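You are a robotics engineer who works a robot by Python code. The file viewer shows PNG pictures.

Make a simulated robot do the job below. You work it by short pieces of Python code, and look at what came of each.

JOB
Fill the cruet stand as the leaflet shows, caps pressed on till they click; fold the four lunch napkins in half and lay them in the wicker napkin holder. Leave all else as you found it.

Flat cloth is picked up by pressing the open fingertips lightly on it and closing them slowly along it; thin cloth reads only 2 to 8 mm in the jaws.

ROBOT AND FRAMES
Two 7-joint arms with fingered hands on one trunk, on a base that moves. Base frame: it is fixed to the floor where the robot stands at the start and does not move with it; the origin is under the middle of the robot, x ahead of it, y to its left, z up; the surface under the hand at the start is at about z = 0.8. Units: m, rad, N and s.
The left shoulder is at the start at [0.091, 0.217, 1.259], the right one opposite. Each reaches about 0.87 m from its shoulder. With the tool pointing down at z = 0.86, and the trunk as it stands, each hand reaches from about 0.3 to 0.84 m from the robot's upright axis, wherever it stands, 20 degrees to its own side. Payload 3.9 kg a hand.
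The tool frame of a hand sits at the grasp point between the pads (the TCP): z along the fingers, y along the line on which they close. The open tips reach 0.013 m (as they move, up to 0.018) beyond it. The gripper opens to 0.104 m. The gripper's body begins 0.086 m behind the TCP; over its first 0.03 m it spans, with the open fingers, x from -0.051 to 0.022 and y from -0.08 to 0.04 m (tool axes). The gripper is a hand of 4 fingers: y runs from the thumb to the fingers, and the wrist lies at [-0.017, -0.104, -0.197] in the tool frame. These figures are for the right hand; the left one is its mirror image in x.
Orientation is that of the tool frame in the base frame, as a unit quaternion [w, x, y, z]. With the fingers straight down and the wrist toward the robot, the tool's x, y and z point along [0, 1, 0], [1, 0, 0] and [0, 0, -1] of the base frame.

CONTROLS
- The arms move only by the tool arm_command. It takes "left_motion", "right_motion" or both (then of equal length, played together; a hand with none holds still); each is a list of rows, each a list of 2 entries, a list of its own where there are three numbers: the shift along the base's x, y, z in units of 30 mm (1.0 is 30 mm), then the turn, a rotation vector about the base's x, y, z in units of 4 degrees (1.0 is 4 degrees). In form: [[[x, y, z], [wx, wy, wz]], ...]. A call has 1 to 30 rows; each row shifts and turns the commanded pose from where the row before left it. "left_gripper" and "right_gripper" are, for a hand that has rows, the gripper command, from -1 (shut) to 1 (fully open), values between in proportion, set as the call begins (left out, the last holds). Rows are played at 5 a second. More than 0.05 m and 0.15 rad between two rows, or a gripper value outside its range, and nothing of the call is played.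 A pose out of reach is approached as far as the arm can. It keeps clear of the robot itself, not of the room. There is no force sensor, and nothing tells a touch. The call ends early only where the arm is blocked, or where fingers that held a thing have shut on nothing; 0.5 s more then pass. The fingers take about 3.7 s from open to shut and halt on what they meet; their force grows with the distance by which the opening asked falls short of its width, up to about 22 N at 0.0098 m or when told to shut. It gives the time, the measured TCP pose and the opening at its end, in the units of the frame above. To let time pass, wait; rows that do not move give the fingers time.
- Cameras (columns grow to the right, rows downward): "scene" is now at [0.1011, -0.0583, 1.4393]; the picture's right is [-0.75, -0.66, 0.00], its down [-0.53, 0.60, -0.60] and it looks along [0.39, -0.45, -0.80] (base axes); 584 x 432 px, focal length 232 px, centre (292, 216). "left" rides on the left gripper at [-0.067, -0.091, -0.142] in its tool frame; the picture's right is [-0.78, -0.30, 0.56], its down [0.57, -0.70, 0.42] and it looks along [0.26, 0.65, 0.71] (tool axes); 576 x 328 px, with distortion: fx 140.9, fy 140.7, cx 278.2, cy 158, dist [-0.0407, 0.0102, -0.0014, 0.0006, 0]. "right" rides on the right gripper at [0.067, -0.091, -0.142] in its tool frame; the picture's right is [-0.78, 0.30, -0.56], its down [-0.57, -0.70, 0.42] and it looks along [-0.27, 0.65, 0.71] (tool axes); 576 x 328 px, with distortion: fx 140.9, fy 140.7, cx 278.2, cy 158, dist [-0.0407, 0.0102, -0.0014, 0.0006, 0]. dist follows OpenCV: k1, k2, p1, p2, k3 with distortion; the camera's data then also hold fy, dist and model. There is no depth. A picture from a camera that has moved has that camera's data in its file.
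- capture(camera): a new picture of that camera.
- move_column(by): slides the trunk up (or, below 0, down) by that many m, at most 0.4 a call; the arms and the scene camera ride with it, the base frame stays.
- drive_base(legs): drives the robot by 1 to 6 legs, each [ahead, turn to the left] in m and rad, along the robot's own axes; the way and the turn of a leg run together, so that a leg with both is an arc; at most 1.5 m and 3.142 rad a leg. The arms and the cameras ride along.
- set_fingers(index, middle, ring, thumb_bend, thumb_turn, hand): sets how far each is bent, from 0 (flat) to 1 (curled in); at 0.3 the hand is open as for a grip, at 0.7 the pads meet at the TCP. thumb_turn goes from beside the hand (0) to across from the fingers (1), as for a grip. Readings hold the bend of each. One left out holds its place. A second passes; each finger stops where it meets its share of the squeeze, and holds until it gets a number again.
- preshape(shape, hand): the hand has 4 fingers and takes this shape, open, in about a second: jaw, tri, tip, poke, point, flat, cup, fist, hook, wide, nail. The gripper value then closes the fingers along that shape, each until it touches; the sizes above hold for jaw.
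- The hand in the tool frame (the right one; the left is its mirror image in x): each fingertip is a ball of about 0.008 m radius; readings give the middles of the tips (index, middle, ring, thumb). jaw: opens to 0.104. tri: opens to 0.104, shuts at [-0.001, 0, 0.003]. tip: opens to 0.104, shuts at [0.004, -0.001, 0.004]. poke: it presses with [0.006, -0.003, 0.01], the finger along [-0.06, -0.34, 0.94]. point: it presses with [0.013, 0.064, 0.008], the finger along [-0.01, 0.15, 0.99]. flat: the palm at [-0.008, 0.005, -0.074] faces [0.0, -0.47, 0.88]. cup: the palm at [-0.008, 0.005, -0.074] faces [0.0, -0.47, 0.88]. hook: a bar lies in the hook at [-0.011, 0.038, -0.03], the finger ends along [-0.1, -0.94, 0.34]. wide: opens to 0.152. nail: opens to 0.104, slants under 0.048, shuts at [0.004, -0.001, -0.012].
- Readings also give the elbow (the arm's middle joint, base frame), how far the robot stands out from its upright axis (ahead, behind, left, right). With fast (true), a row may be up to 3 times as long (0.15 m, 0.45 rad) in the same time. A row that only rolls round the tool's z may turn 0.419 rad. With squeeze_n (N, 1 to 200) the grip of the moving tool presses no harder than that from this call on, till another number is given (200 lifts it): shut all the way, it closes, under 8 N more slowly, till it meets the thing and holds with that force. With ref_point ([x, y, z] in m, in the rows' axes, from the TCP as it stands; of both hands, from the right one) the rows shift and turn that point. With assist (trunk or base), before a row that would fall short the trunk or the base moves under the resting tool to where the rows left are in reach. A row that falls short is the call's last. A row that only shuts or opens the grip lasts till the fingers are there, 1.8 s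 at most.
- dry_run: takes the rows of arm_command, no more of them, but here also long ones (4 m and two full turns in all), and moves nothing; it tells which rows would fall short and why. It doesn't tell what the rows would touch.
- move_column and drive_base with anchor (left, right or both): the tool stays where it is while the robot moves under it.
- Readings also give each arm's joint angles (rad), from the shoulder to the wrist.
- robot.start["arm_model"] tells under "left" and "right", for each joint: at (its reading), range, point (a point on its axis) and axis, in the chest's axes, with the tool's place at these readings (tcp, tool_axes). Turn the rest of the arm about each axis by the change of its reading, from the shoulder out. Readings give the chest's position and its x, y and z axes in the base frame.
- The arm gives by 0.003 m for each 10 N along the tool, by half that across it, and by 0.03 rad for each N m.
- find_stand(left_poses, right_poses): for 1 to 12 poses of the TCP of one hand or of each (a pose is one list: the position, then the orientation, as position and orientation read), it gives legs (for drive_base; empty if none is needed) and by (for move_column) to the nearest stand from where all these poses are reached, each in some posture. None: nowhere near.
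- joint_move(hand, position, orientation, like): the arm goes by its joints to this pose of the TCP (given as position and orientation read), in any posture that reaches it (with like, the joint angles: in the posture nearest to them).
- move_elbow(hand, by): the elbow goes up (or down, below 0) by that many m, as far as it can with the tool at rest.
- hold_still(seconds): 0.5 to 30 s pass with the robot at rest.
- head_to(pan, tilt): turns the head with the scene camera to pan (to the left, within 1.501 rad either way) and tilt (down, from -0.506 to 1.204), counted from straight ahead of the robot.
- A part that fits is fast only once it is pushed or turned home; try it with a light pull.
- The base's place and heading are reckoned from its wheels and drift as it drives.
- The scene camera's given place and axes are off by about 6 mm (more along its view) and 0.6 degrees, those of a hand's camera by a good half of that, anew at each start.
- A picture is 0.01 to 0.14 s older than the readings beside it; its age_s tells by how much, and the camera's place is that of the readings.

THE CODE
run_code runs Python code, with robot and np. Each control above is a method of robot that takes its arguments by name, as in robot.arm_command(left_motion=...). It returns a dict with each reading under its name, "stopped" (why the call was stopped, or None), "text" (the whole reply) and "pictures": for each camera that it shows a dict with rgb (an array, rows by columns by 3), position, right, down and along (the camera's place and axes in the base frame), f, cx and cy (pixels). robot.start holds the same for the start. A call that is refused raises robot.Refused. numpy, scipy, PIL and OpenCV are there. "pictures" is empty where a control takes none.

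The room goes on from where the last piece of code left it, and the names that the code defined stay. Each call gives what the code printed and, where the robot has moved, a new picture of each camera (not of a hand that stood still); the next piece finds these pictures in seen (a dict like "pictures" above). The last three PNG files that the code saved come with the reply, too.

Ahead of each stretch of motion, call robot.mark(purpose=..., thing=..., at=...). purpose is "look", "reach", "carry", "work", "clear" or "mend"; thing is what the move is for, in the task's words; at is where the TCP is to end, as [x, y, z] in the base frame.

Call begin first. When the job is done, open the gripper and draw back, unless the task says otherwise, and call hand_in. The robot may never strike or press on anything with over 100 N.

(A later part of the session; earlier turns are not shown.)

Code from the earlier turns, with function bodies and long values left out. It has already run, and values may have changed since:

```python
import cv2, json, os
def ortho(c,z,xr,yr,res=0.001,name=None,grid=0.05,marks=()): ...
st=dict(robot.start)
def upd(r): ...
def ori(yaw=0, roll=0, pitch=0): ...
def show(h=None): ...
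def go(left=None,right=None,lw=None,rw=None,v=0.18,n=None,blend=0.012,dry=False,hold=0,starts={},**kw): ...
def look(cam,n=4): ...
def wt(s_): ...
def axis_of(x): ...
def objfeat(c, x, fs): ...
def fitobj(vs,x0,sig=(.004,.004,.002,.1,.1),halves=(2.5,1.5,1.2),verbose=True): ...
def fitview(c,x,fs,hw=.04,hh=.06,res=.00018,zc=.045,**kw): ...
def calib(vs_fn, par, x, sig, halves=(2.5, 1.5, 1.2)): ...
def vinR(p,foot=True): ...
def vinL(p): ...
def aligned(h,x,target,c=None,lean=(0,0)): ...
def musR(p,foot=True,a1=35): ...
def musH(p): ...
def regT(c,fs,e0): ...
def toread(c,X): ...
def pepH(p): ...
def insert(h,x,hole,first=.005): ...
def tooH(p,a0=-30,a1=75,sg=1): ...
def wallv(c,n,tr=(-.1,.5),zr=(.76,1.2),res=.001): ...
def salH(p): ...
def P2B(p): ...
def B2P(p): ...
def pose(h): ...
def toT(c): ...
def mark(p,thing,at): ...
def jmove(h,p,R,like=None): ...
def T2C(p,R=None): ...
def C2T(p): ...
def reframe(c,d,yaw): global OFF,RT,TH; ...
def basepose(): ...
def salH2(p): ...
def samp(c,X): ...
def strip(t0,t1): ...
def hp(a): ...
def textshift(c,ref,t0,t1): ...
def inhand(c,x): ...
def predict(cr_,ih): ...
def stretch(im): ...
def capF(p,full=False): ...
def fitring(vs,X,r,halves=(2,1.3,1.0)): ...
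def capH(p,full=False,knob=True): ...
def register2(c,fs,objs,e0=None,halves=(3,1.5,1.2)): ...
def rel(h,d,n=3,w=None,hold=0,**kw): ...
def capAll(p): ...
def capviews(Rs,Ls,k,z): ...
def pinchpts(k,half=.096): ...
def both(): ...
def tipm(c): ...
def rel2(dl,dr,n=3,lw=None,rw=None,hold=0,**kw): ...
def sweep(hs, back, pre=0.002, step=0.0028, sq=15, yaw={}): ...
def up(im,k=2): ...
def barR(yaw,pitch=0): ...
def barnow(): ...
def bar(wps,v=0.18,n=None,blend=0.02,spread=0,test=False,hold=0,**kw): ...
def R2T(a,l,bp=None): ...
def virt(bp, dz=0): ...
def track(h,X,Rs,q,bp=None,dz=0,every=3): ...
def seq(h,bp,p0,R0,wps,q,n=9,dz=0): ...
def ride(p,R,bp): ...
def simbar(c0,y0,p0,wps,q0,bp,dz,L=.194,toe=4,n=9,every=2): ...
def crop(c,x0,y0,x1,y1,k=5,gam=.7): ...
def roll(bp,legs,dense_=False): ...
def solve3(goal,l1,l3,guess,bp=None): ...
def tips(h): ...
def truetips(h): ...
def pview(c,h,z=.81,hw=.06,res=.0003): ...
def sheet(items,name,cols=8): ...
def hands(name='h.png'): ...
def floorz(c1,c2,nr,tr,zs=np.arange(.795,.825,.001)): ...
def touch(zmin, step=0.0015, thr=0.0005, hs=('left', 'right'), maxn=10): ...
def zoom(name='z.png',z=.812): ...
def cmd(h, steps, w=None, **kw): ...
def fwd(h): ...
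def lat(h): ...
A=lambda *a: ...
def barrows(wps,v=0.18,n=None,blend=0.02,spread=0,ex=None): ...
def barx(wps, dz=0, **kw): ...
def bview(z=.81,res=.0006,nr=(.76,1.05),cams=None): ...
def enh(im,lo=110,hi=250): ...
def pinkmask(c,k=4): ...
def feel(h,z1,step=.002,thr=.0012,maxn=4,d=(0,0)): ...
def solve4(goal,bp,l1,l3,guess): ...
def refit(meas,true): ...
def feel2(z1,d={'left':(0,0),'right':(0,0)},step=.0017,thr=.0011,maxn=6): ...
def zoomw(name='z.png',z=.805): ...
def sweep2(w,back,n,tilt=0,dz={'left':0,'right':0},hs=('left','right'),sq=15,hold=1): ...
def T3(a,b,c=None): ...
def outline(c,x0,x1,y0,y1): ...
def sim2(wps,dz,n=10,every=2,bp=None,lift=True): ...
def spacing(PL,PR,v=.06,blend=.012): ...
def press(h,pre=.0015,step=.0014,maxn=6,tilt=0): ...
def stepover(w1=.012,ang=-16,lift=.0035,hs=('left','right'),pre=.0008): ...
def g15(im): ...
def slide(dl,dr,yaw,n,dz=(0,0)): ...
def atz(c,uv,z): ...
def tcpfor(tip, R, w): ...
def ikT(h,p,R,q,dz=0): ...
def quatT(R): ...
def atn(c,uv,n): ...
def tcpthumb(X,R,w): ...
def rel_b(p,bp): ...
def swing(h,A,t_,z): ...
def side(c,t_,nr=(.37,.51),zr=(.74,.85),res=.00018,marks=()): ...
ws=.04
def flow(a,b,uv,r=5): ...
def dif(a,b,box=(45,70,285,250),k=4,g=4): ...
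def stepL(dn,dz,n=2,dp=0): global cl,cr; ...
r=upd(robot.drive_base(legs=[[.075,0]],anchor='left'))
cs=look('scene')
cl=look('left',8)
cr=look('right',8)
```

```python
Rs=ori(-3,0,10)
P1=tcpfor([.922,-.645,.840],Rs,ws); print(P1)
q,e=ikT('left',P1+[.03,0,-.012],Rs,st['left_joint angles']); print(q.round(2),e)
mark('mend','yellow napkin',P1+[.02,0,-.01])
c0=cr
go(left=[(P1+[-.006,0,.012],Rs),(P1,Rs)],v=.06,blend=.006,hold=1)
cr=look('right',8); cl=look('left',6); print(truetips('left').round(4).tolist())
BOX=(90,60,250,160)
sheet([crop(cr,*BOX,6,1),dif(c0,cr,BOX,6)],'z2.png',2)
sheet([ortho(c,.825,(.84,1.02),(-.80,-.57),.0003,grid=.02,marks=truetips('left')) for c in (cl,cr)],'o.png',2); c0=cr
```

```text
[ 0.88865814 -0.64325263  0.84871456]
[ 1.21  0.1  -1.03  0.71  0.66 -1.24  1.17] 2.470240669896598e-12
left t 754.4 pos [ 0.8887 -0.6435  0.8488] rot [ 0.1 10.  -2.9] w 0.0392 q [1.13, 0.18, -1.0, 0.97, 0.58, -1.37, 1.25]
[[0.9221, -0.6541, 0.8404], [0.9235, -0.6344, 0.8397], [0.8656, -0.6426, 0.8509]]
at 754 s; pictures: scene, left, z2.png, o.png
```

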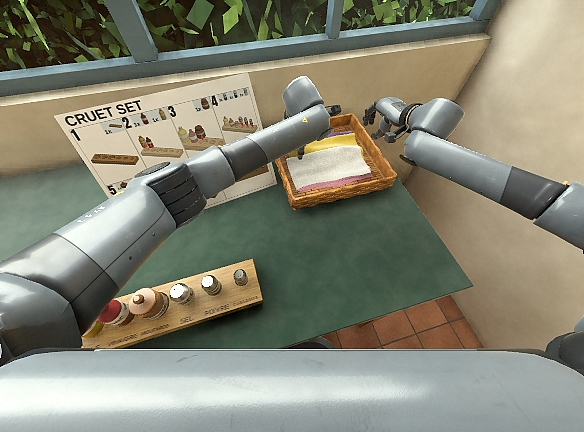

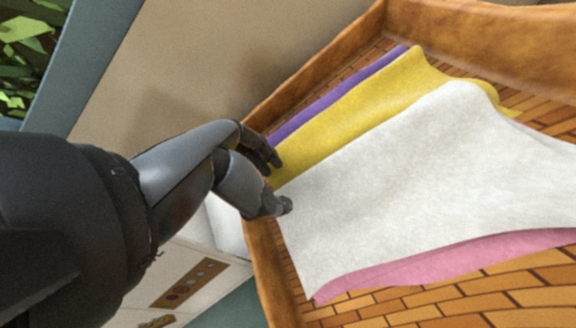

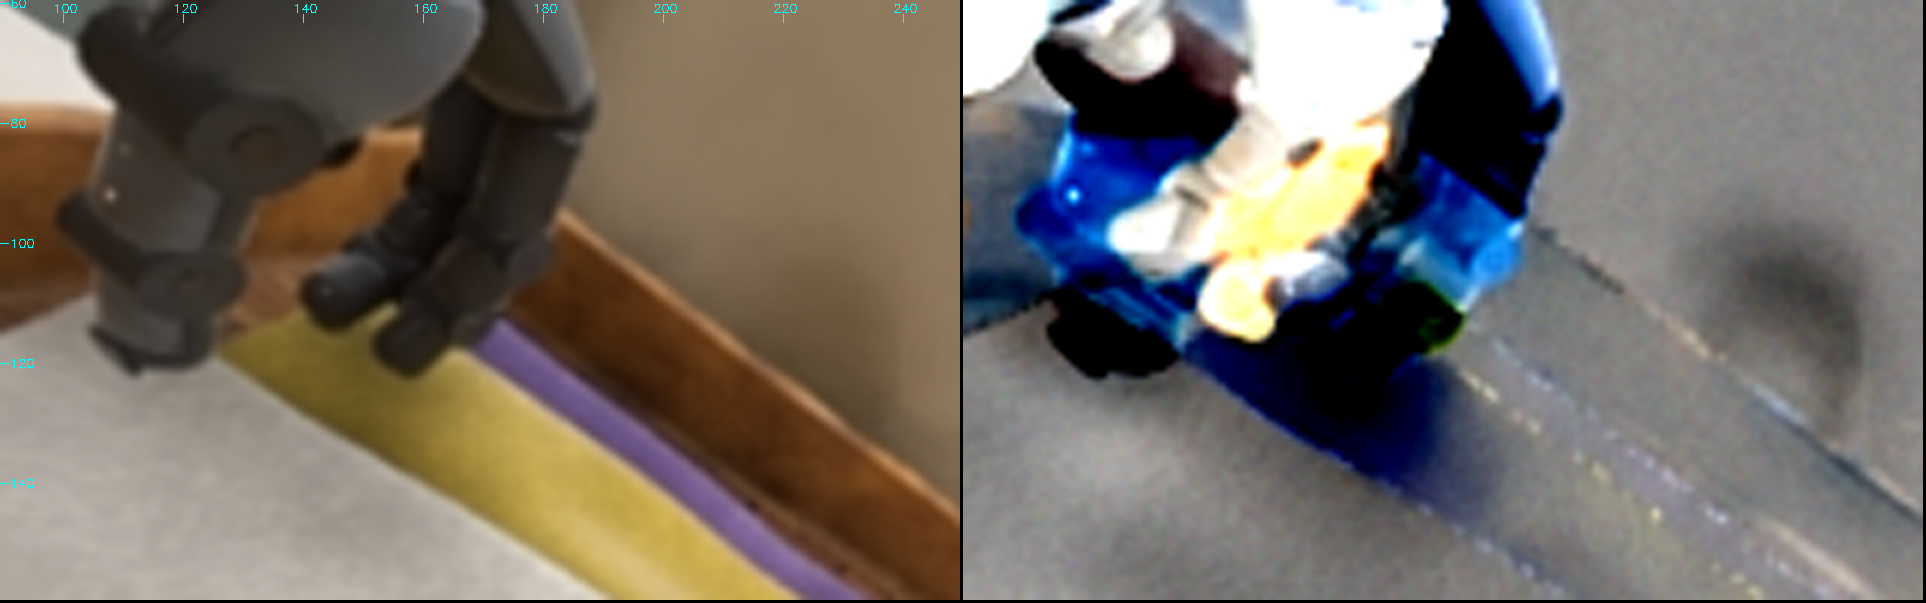

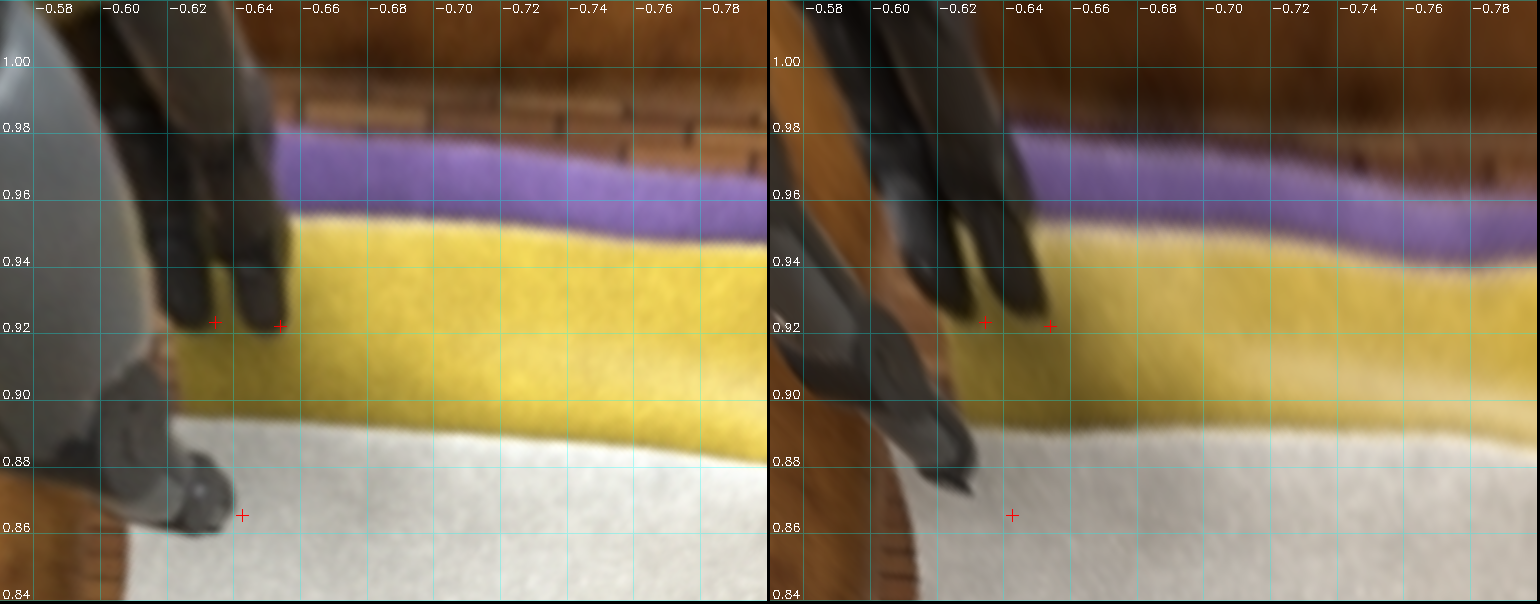

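```python
def stepH(h,d,n=2,box=None):
    global cl,cr
    o='right' if h=='left' else 'left'; prev=cr if h=='left' else cl
    rel(h,d,n=n); cr=look('right',8); cl=look('left',8); now=cr if h=='left' else cl
    print(truetips(h).round(4).tolist())
    sheet([crop(now,*BOX,6,1),dif(prev,now,BOX,6)],'z2.png',2)
stepH('left',[.003,0,-.009],n=3)
```

```text
[[0.9253, -0.6537, 0.8313], [0.9266, -0.6339, 0.8306], [0.8687, -0.6423, 0.8418]]
at 755 s; pictures: scene, left, z2.png
```

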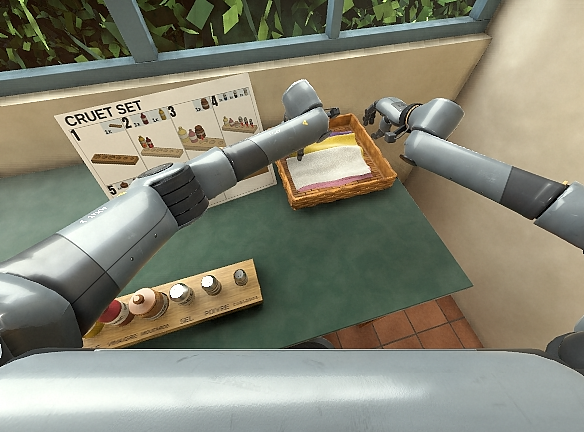

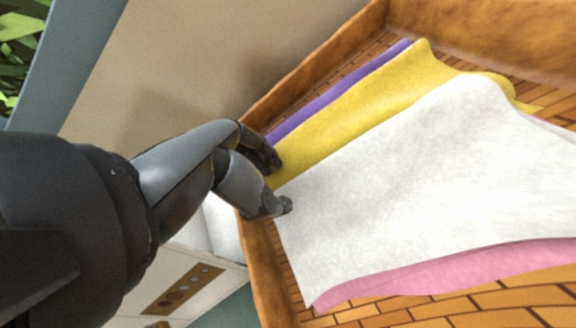

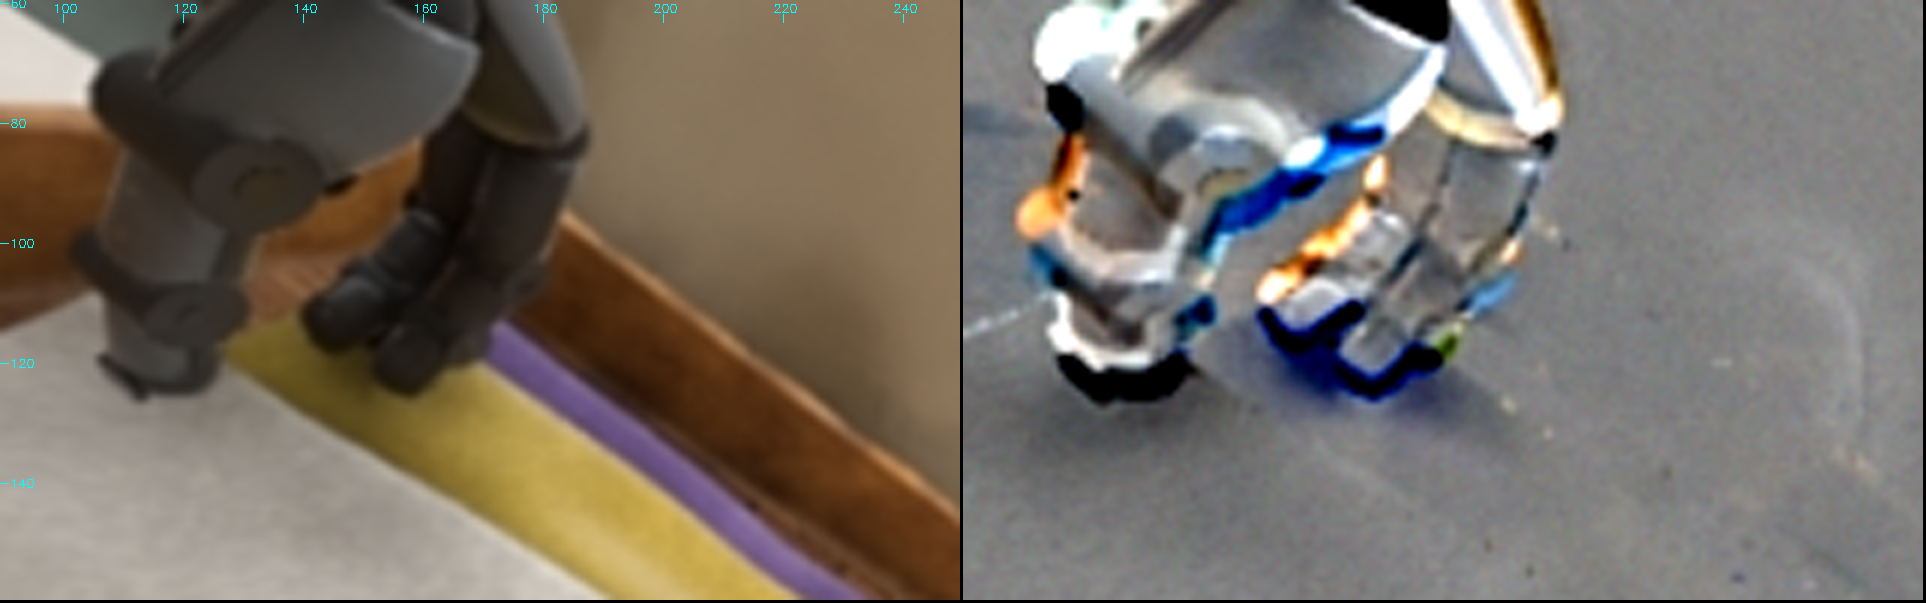

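```python
stepH('left',[.003,0,-.0035],n=2)
```

```text
[[0.9276, -0.6531, 0.8284], [0.929, -0.6333, 0.8277], [0.8711, -0.6417, 0.8389]]
at 756 s; pictures: scene, left, z2.png
```

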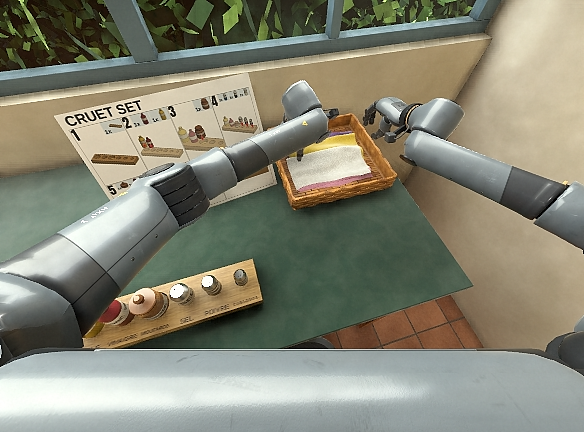

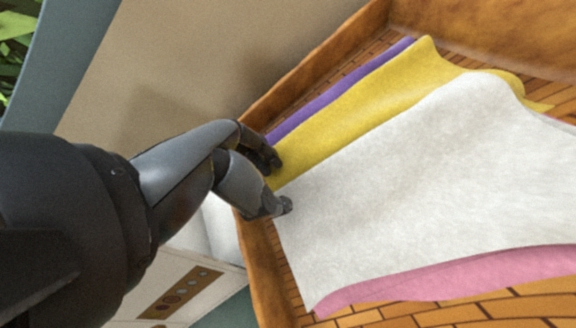

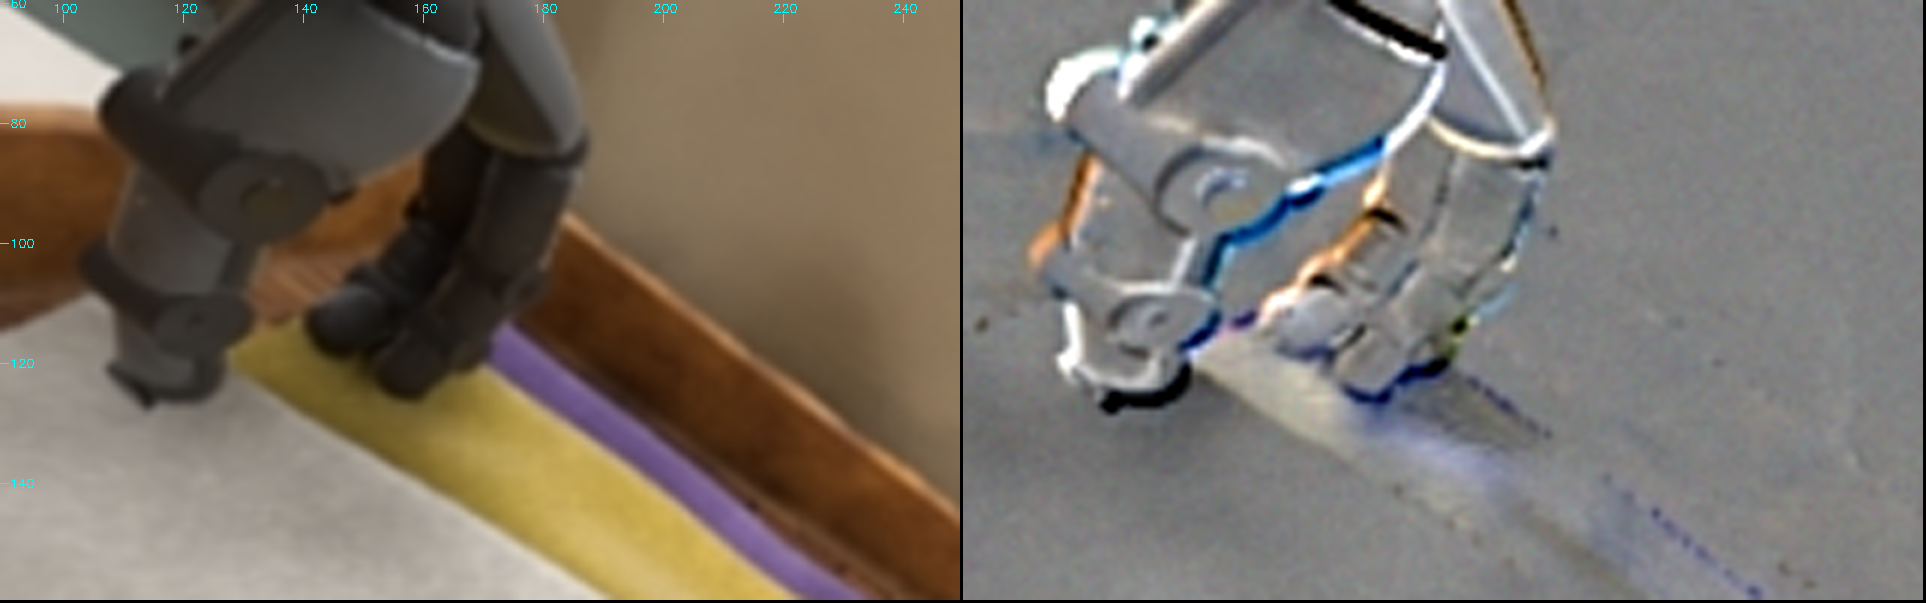

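```python
cl0,cr0=cl,cr
stepH('left',[.009,0,-.001],n=3)
def pair(a,b,z,nr,tr,res=.0003): return [ortho(c,z,nr,tr,res,grid=.02) for c in(a,b)]
sheet(pair(cr0,cr,.822,(.84,1.0),(-.87,-.59))+pair(cl0,cl,.822,(.84,1.0),(-.87,-.59)),'o.png',2)
```

```text
[[0.9364, -0.6534, 0.8275], [0.9377, -0.6337, 0.8268], [0.8798, -0.6419, 0.838]]
at 757 s; pictures: scene, left, z2.png, o.png
```

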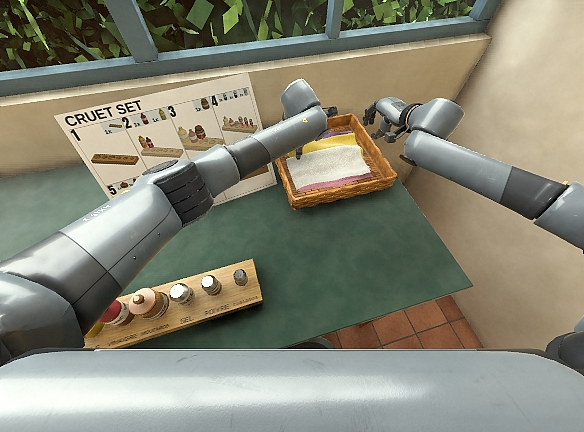

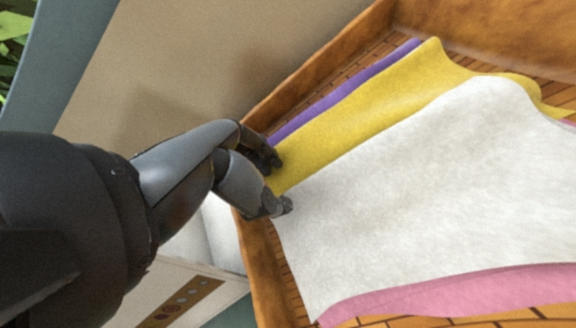

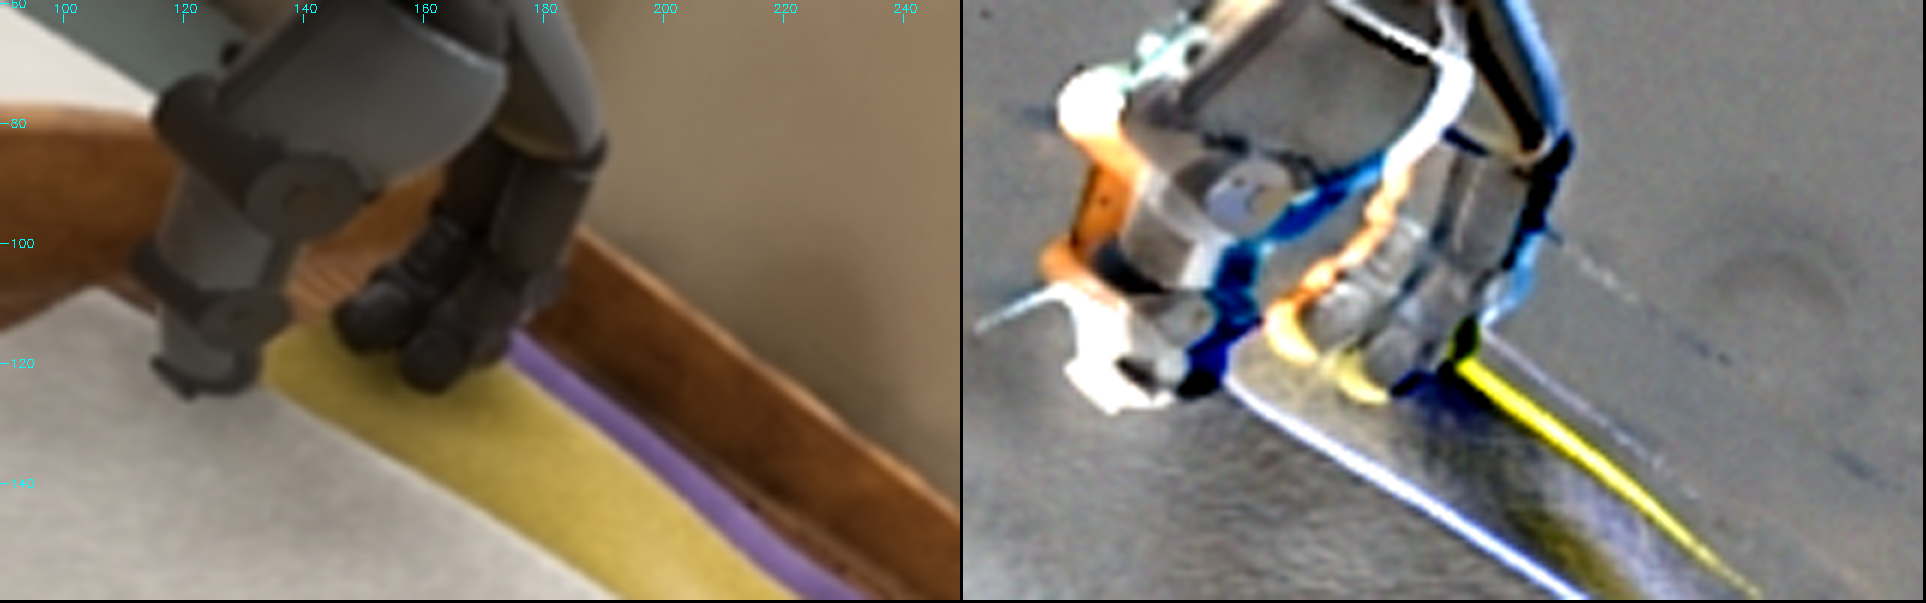

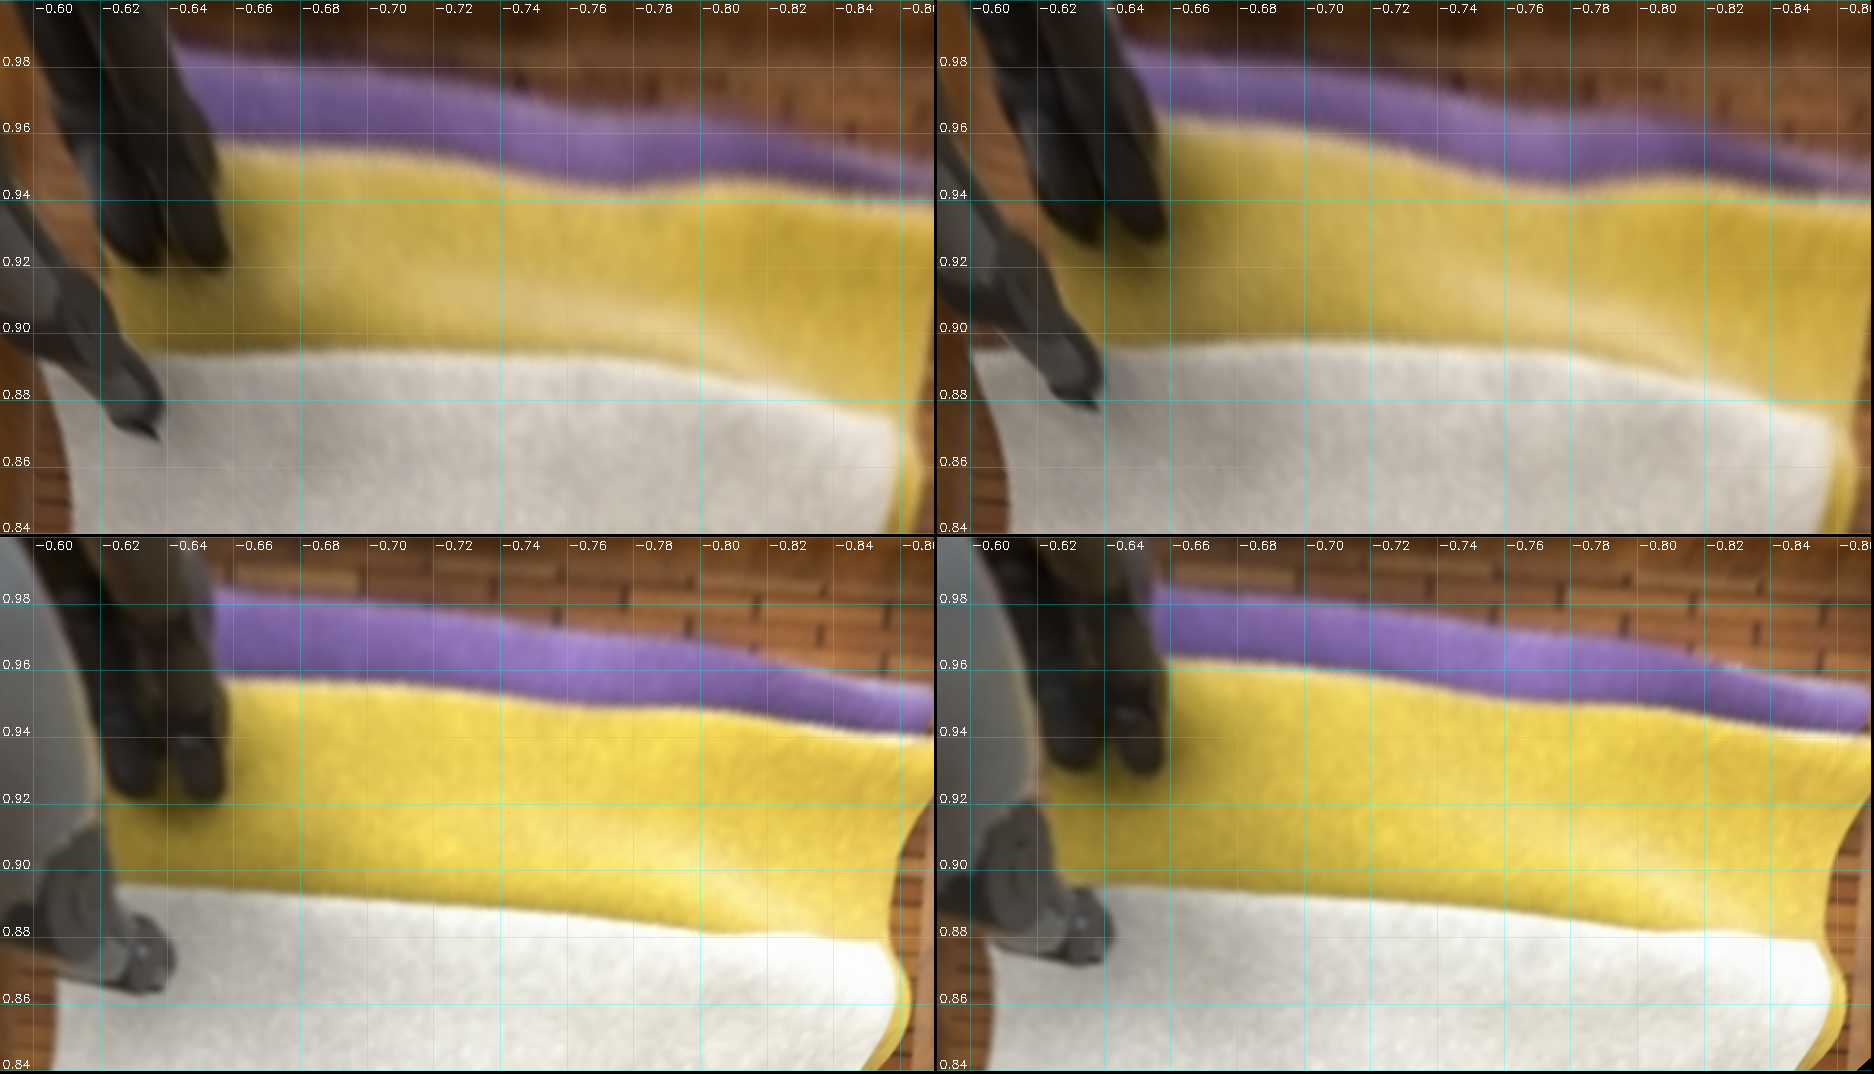

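```python
def tex(c,z,nr,tr,res=.0004):
    g=ortho(c,z,nr,tr,res,grid=0).astype(np.float32)[...,:2].mean(-1); return cv2.GaussianBlur(g,(0,0),1.5)-cv2.GaussianBlur(g,(0,0),7)
def trk(a,b,n_,t_,z=.822,h=.011,w=.018,s=.02,res=.0004):
    A=tex(a,z,(n_-h-.01,n_+h+.01),(t_-w-.01,t_+w+.01),res)[25:-25,25:-25]; B=tex(b,z,(n_-h-s,n_+h+s),(t_-w-s,t_+w+s),res)
    M=cv2.matchTemplate(B,A,cv2.TM_CCOEFF_NORMED); i,j=np.unravel_index(M.argmax(),M.shape); return round(s-i*res,4),round(s-j*res,4),round(float(M.max()),2)
for p in((.92,-.685),(.935,-.69),(.92,-.73),(.925,-.78),(.87,-.67),(.83,-.65),(.80,-.65)):
    print(p,trk(cl0,cl,*p,s=.012),trk(cr0,cr,*p,s=.012))
```

```text
(0.92, -0.685) (np.float64(0.0044), np.float64(0.0), 0.83) (np.float64(0.0036), np.float64(-0.0008), 0.8)
(0.935, -0.69) (np.float64(0.0052), np.float64(0.0), 0.84) (np.float64(0.0064), np.float64(0.0004), 0.86)
(0.92, -0.73) (np.float64(0.0044), np.float64(-0.0004), 0.72) (np.float64(0.0072), np.float64(0.0), 0.57)
(0.925, -0.78) (np.float64(0.0016), np.float64(0.0004), 0.85) (np.float64(0.0008), np.float64(-0.0004), 0.88)
(0.87, -0.67) (np.float64(0.0012), np.float64(0.0008), 0.91) (np.float64(0.0016), np.float64(0.0012), 0.95)
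(0.83, -0.65) (np.float64(0.0012), np.float64(0.0), 0.92) (np.float64(0.0004), np.float64(-0.0004), 0.95)
(0.8, -0.65) (np.float64(0.0012), np.float64(0.0004), 0.95) (np.float64(0.0004), np.float64(0.0004), 0.99)
at 757 s; pictures: none, as the robot has not moved
```

```python
cl1,cr1=cl,cr
upd(robot.arm_command(**cmd('left',[([.001,0,.0025],[0,0,0]),([.0035,0,.0004],[0,0,0]),([.0035,0,.0003],[0,0,0])])))
cr=look('right',8); cl=look('left',8); print(truetips('left').round(4).tolist())
for p in((.925,-.685),(.94,-.69),(.925,-.73),(.925,-.78),(.87,-.67),(.83,-.65),(.80,-.65)):
    print(p,trk(cl1,cl,*p,s=.012),trk(cr1,cr,*p,s=.012))
sheet(pair(cr1,cr,.822,(.84,1.0),(-.87,-.59))+pair(cl1,cl,.822,(.84,1.0),(-.87,-.59)),'o.png',2)
sheet([crop(cr,*BOX,6,1),dif(cr1,cr,BOX,6)],'z2.png',2)
```

```text
[[0.9447, -0.6536, 0.8302], [0.9461, -0.6338, 0.8294], [0.8882, -0.6421, 0.8408]]
(0.925, -0.685) (np.float64(0.004), np.float64(-0.0016), 0.83) (np.float64(0.0056), np.float64(-0.0004), 0.8)
(0.94, -0.69) (np.float64(0.004), np.float64(-0.002), 0.85) (np.float64(0.0052), np.float64(-0.0008), 0.77)
(0.925, -0.73) (np.float64(0.002), np.float64(-0.0016), 0.89) (np.float64(0.0028), np.float64(-0.0012), 0.82)
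(0.925, -0.78) (np.float64(0.0004), np.float64(-0.0012), 0.84) (np.float64(0.0004), np.float64(-0.0008), 0.92)
(0.87, -0.67) (np.float64(0.0), np.float64(-0.0004), 0.93) (np.float64(0.0008), np.float64(0.0008), 0.95)
(0.83, -0.65) (np.float64(0.0004), np.float64(-0.0008), 0.94) (np.float64(0.0), np.float64(0.0), 0.98)
(0.8, -0.65) (np.float64(0.0004), np.float64(-0.0004), 0.95) (np.float64(0.0), np.float64(0.0), 1.0)
at 758 s; pictures: scene, left, o.png, z2.png
```

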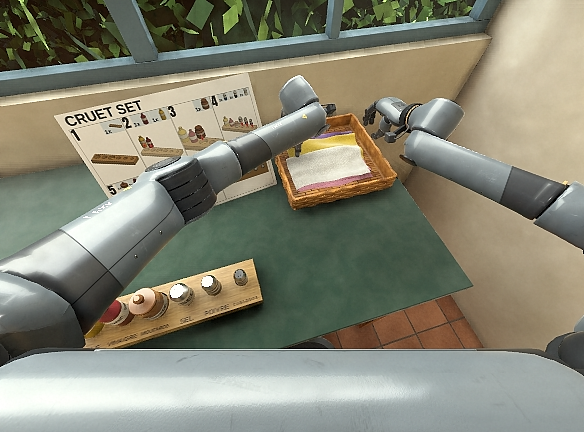

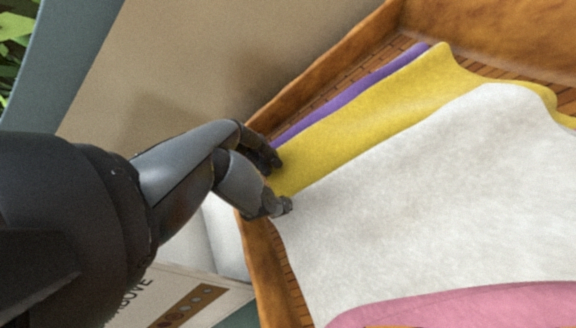

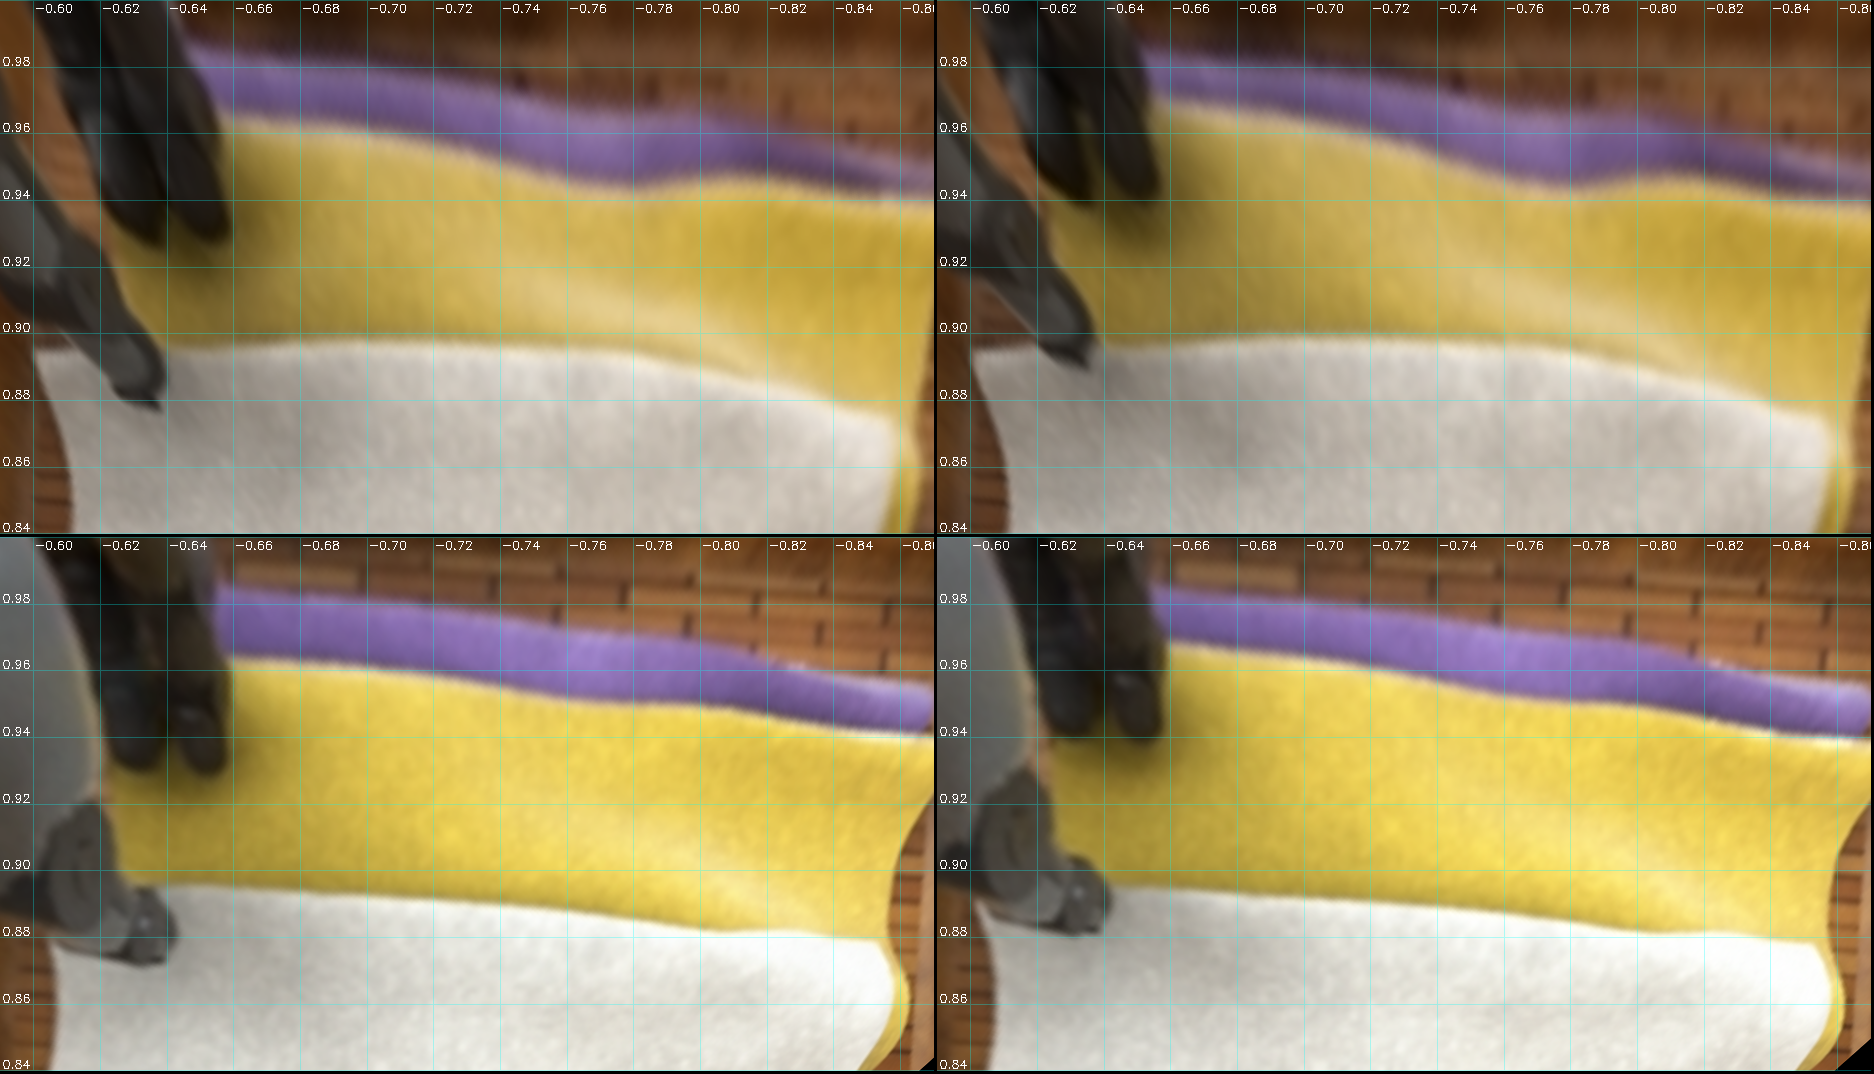

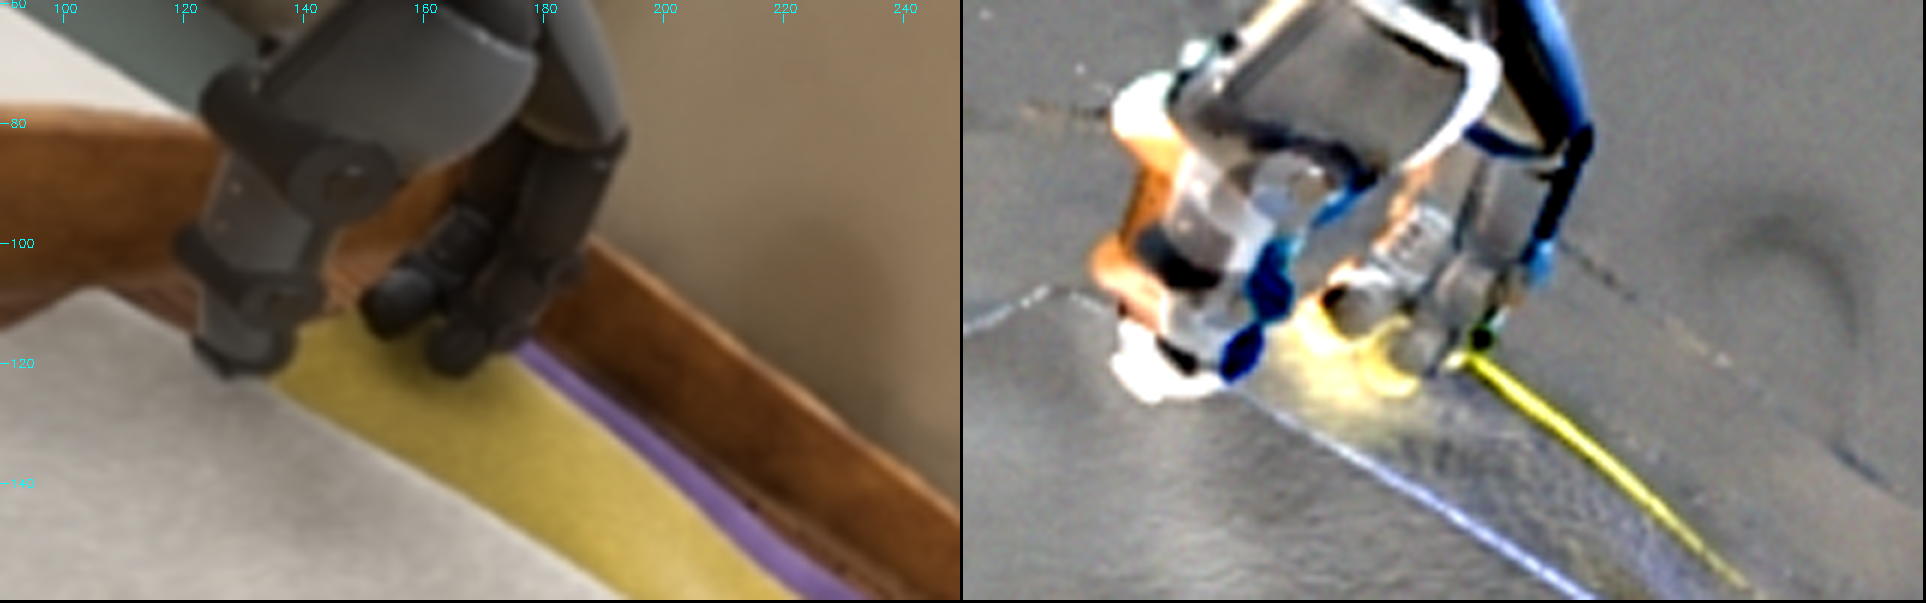

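```python
Rs=ori(-3,0,10)
P2=tcpfor([.838,-.818,.838],Rs,ws); pl=pose('left')[0]
mark('mend','white napkin',P2+[.02,0,-.01])
go(left=[(pl+[0,0,.035],ori(-3,0,8)),([.80,-.605,.93],ori(-3,0,-15))],right=[(P2+[0,-.004,.04],ori(-3,0,3)),(P2,Rs)],rw=ws,v=.08,blend=.015,hold=1)
cr=look('right',8); cl=look('left',8); print(truetips('right').round(4).tolist()); hands('h.png')
sheet([ortho(c,.822,(.72,1.0),(-.90,-.57),.0005,grid=.02,marks=truetips('right')) for c in (cl,cr)],'o.png',2)
```

```text
left t 761.2 pos [ 0.8    -0.6047  0.9299] rot [ -0.4 -15.2  -3. ] w 0.0392 q [0.94, 0.43, -1.14, 1.77, 0.11, -1.72, 1.57]
right t 761.2 pos [ 0.8047 -0.8163  0.8471] rot [ 0.   9.7 -3. ] w 0.0396 q [1.03, 0.96, -1.17, 1.49, 1.13, -0.96, 0.52]
[[0.839, -0.8095, 0.8391], [0.8382, -0.8297, 0.8385], [0.7838, -0.8145, 0.8484]]
at 761 s; pictures: scene, right, left, h.png, o.png
```

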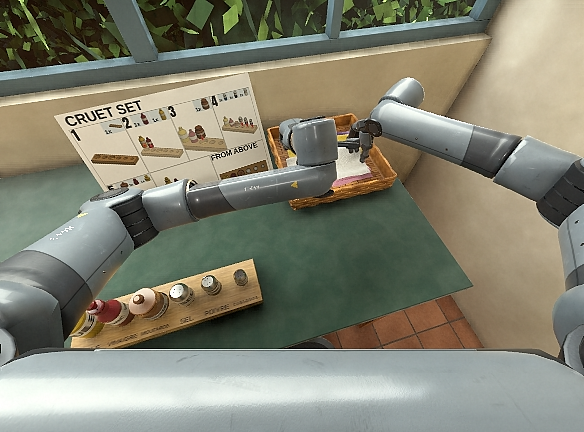

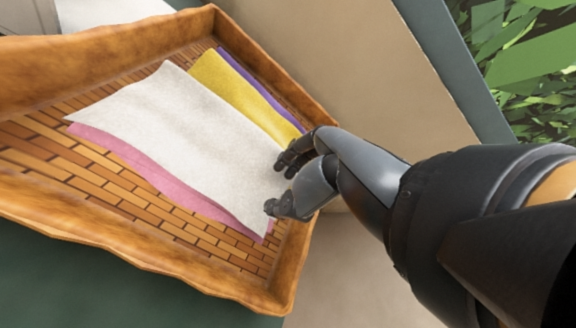

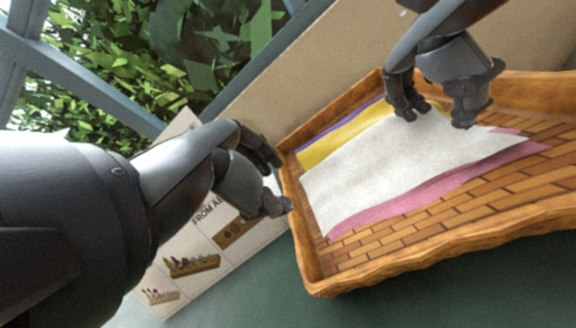

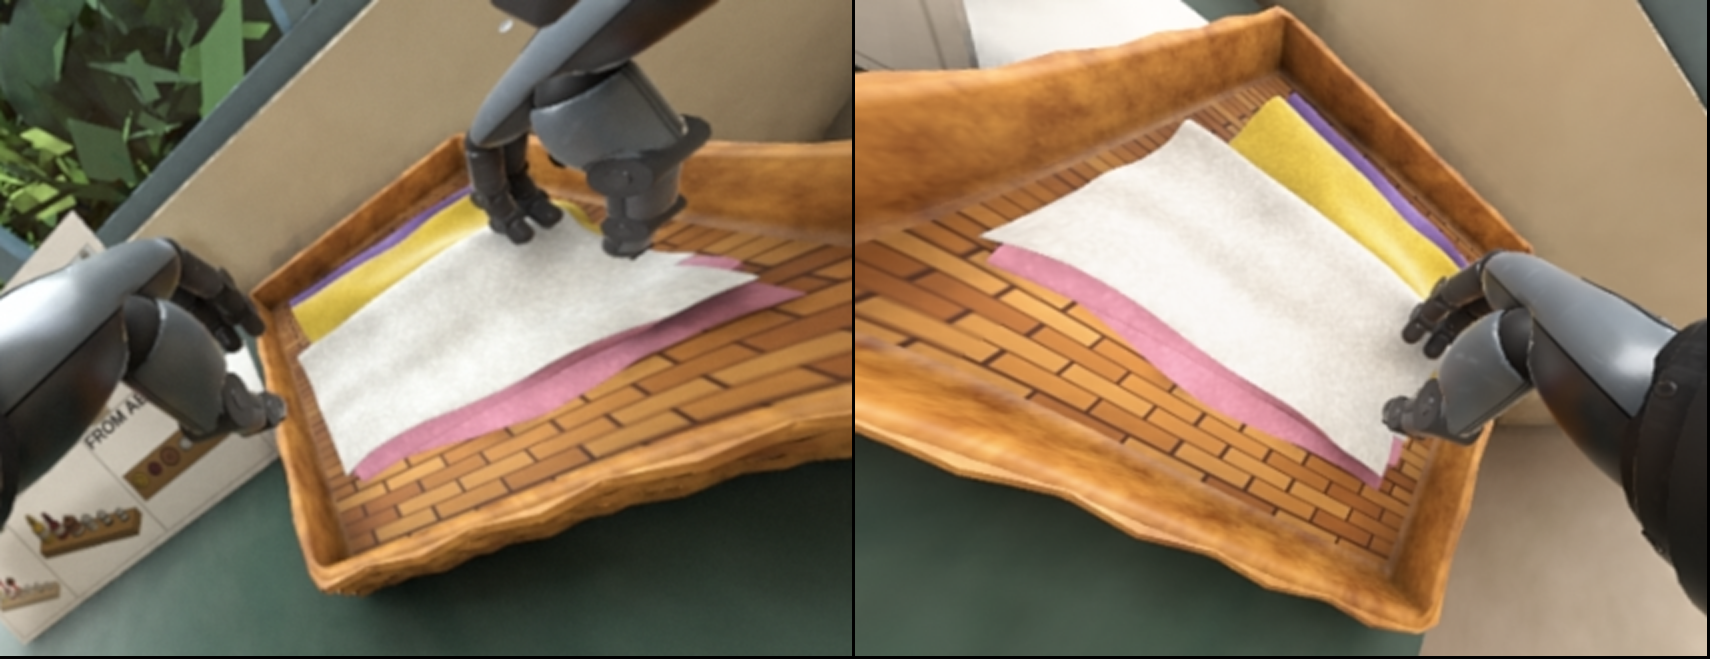

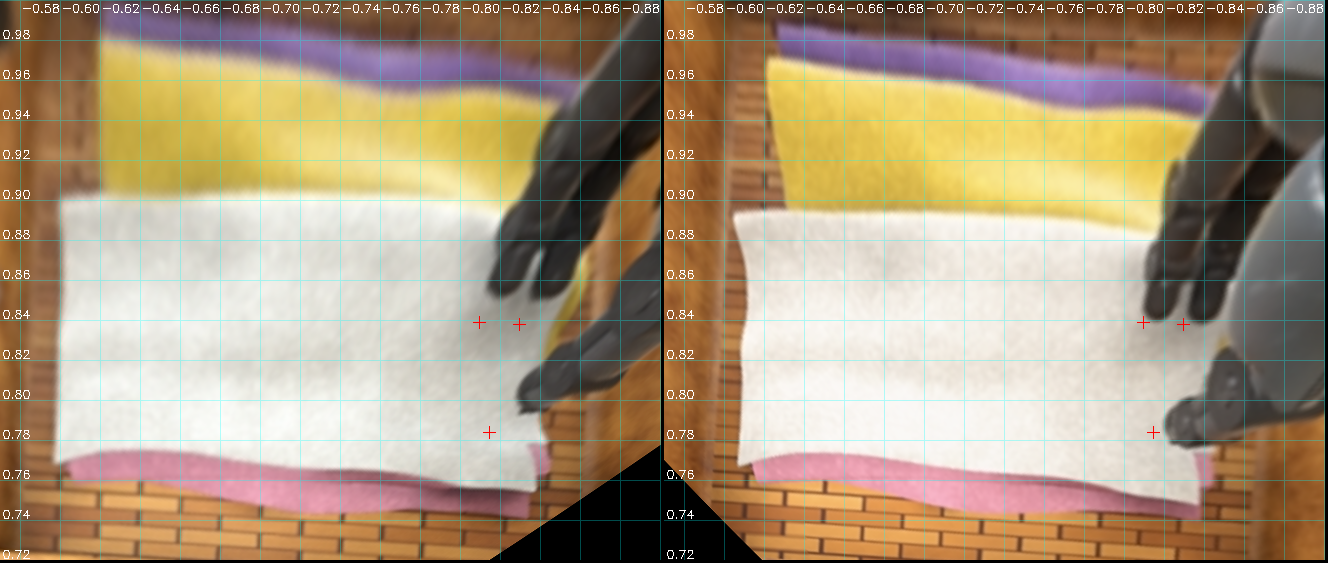

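```python
BOX=(385,70,545,170); cl0,cr0=cl,cr
stepH('right',[.007,0,-.008],n=3)
```

```text
[[0.8459, -0.8088, 0.8312], [0.8451, -0.8291, 0.8304], [0.7907, -0.8139, 0.8408]]
at 762 s; pictures: scene, right, z2.png
```

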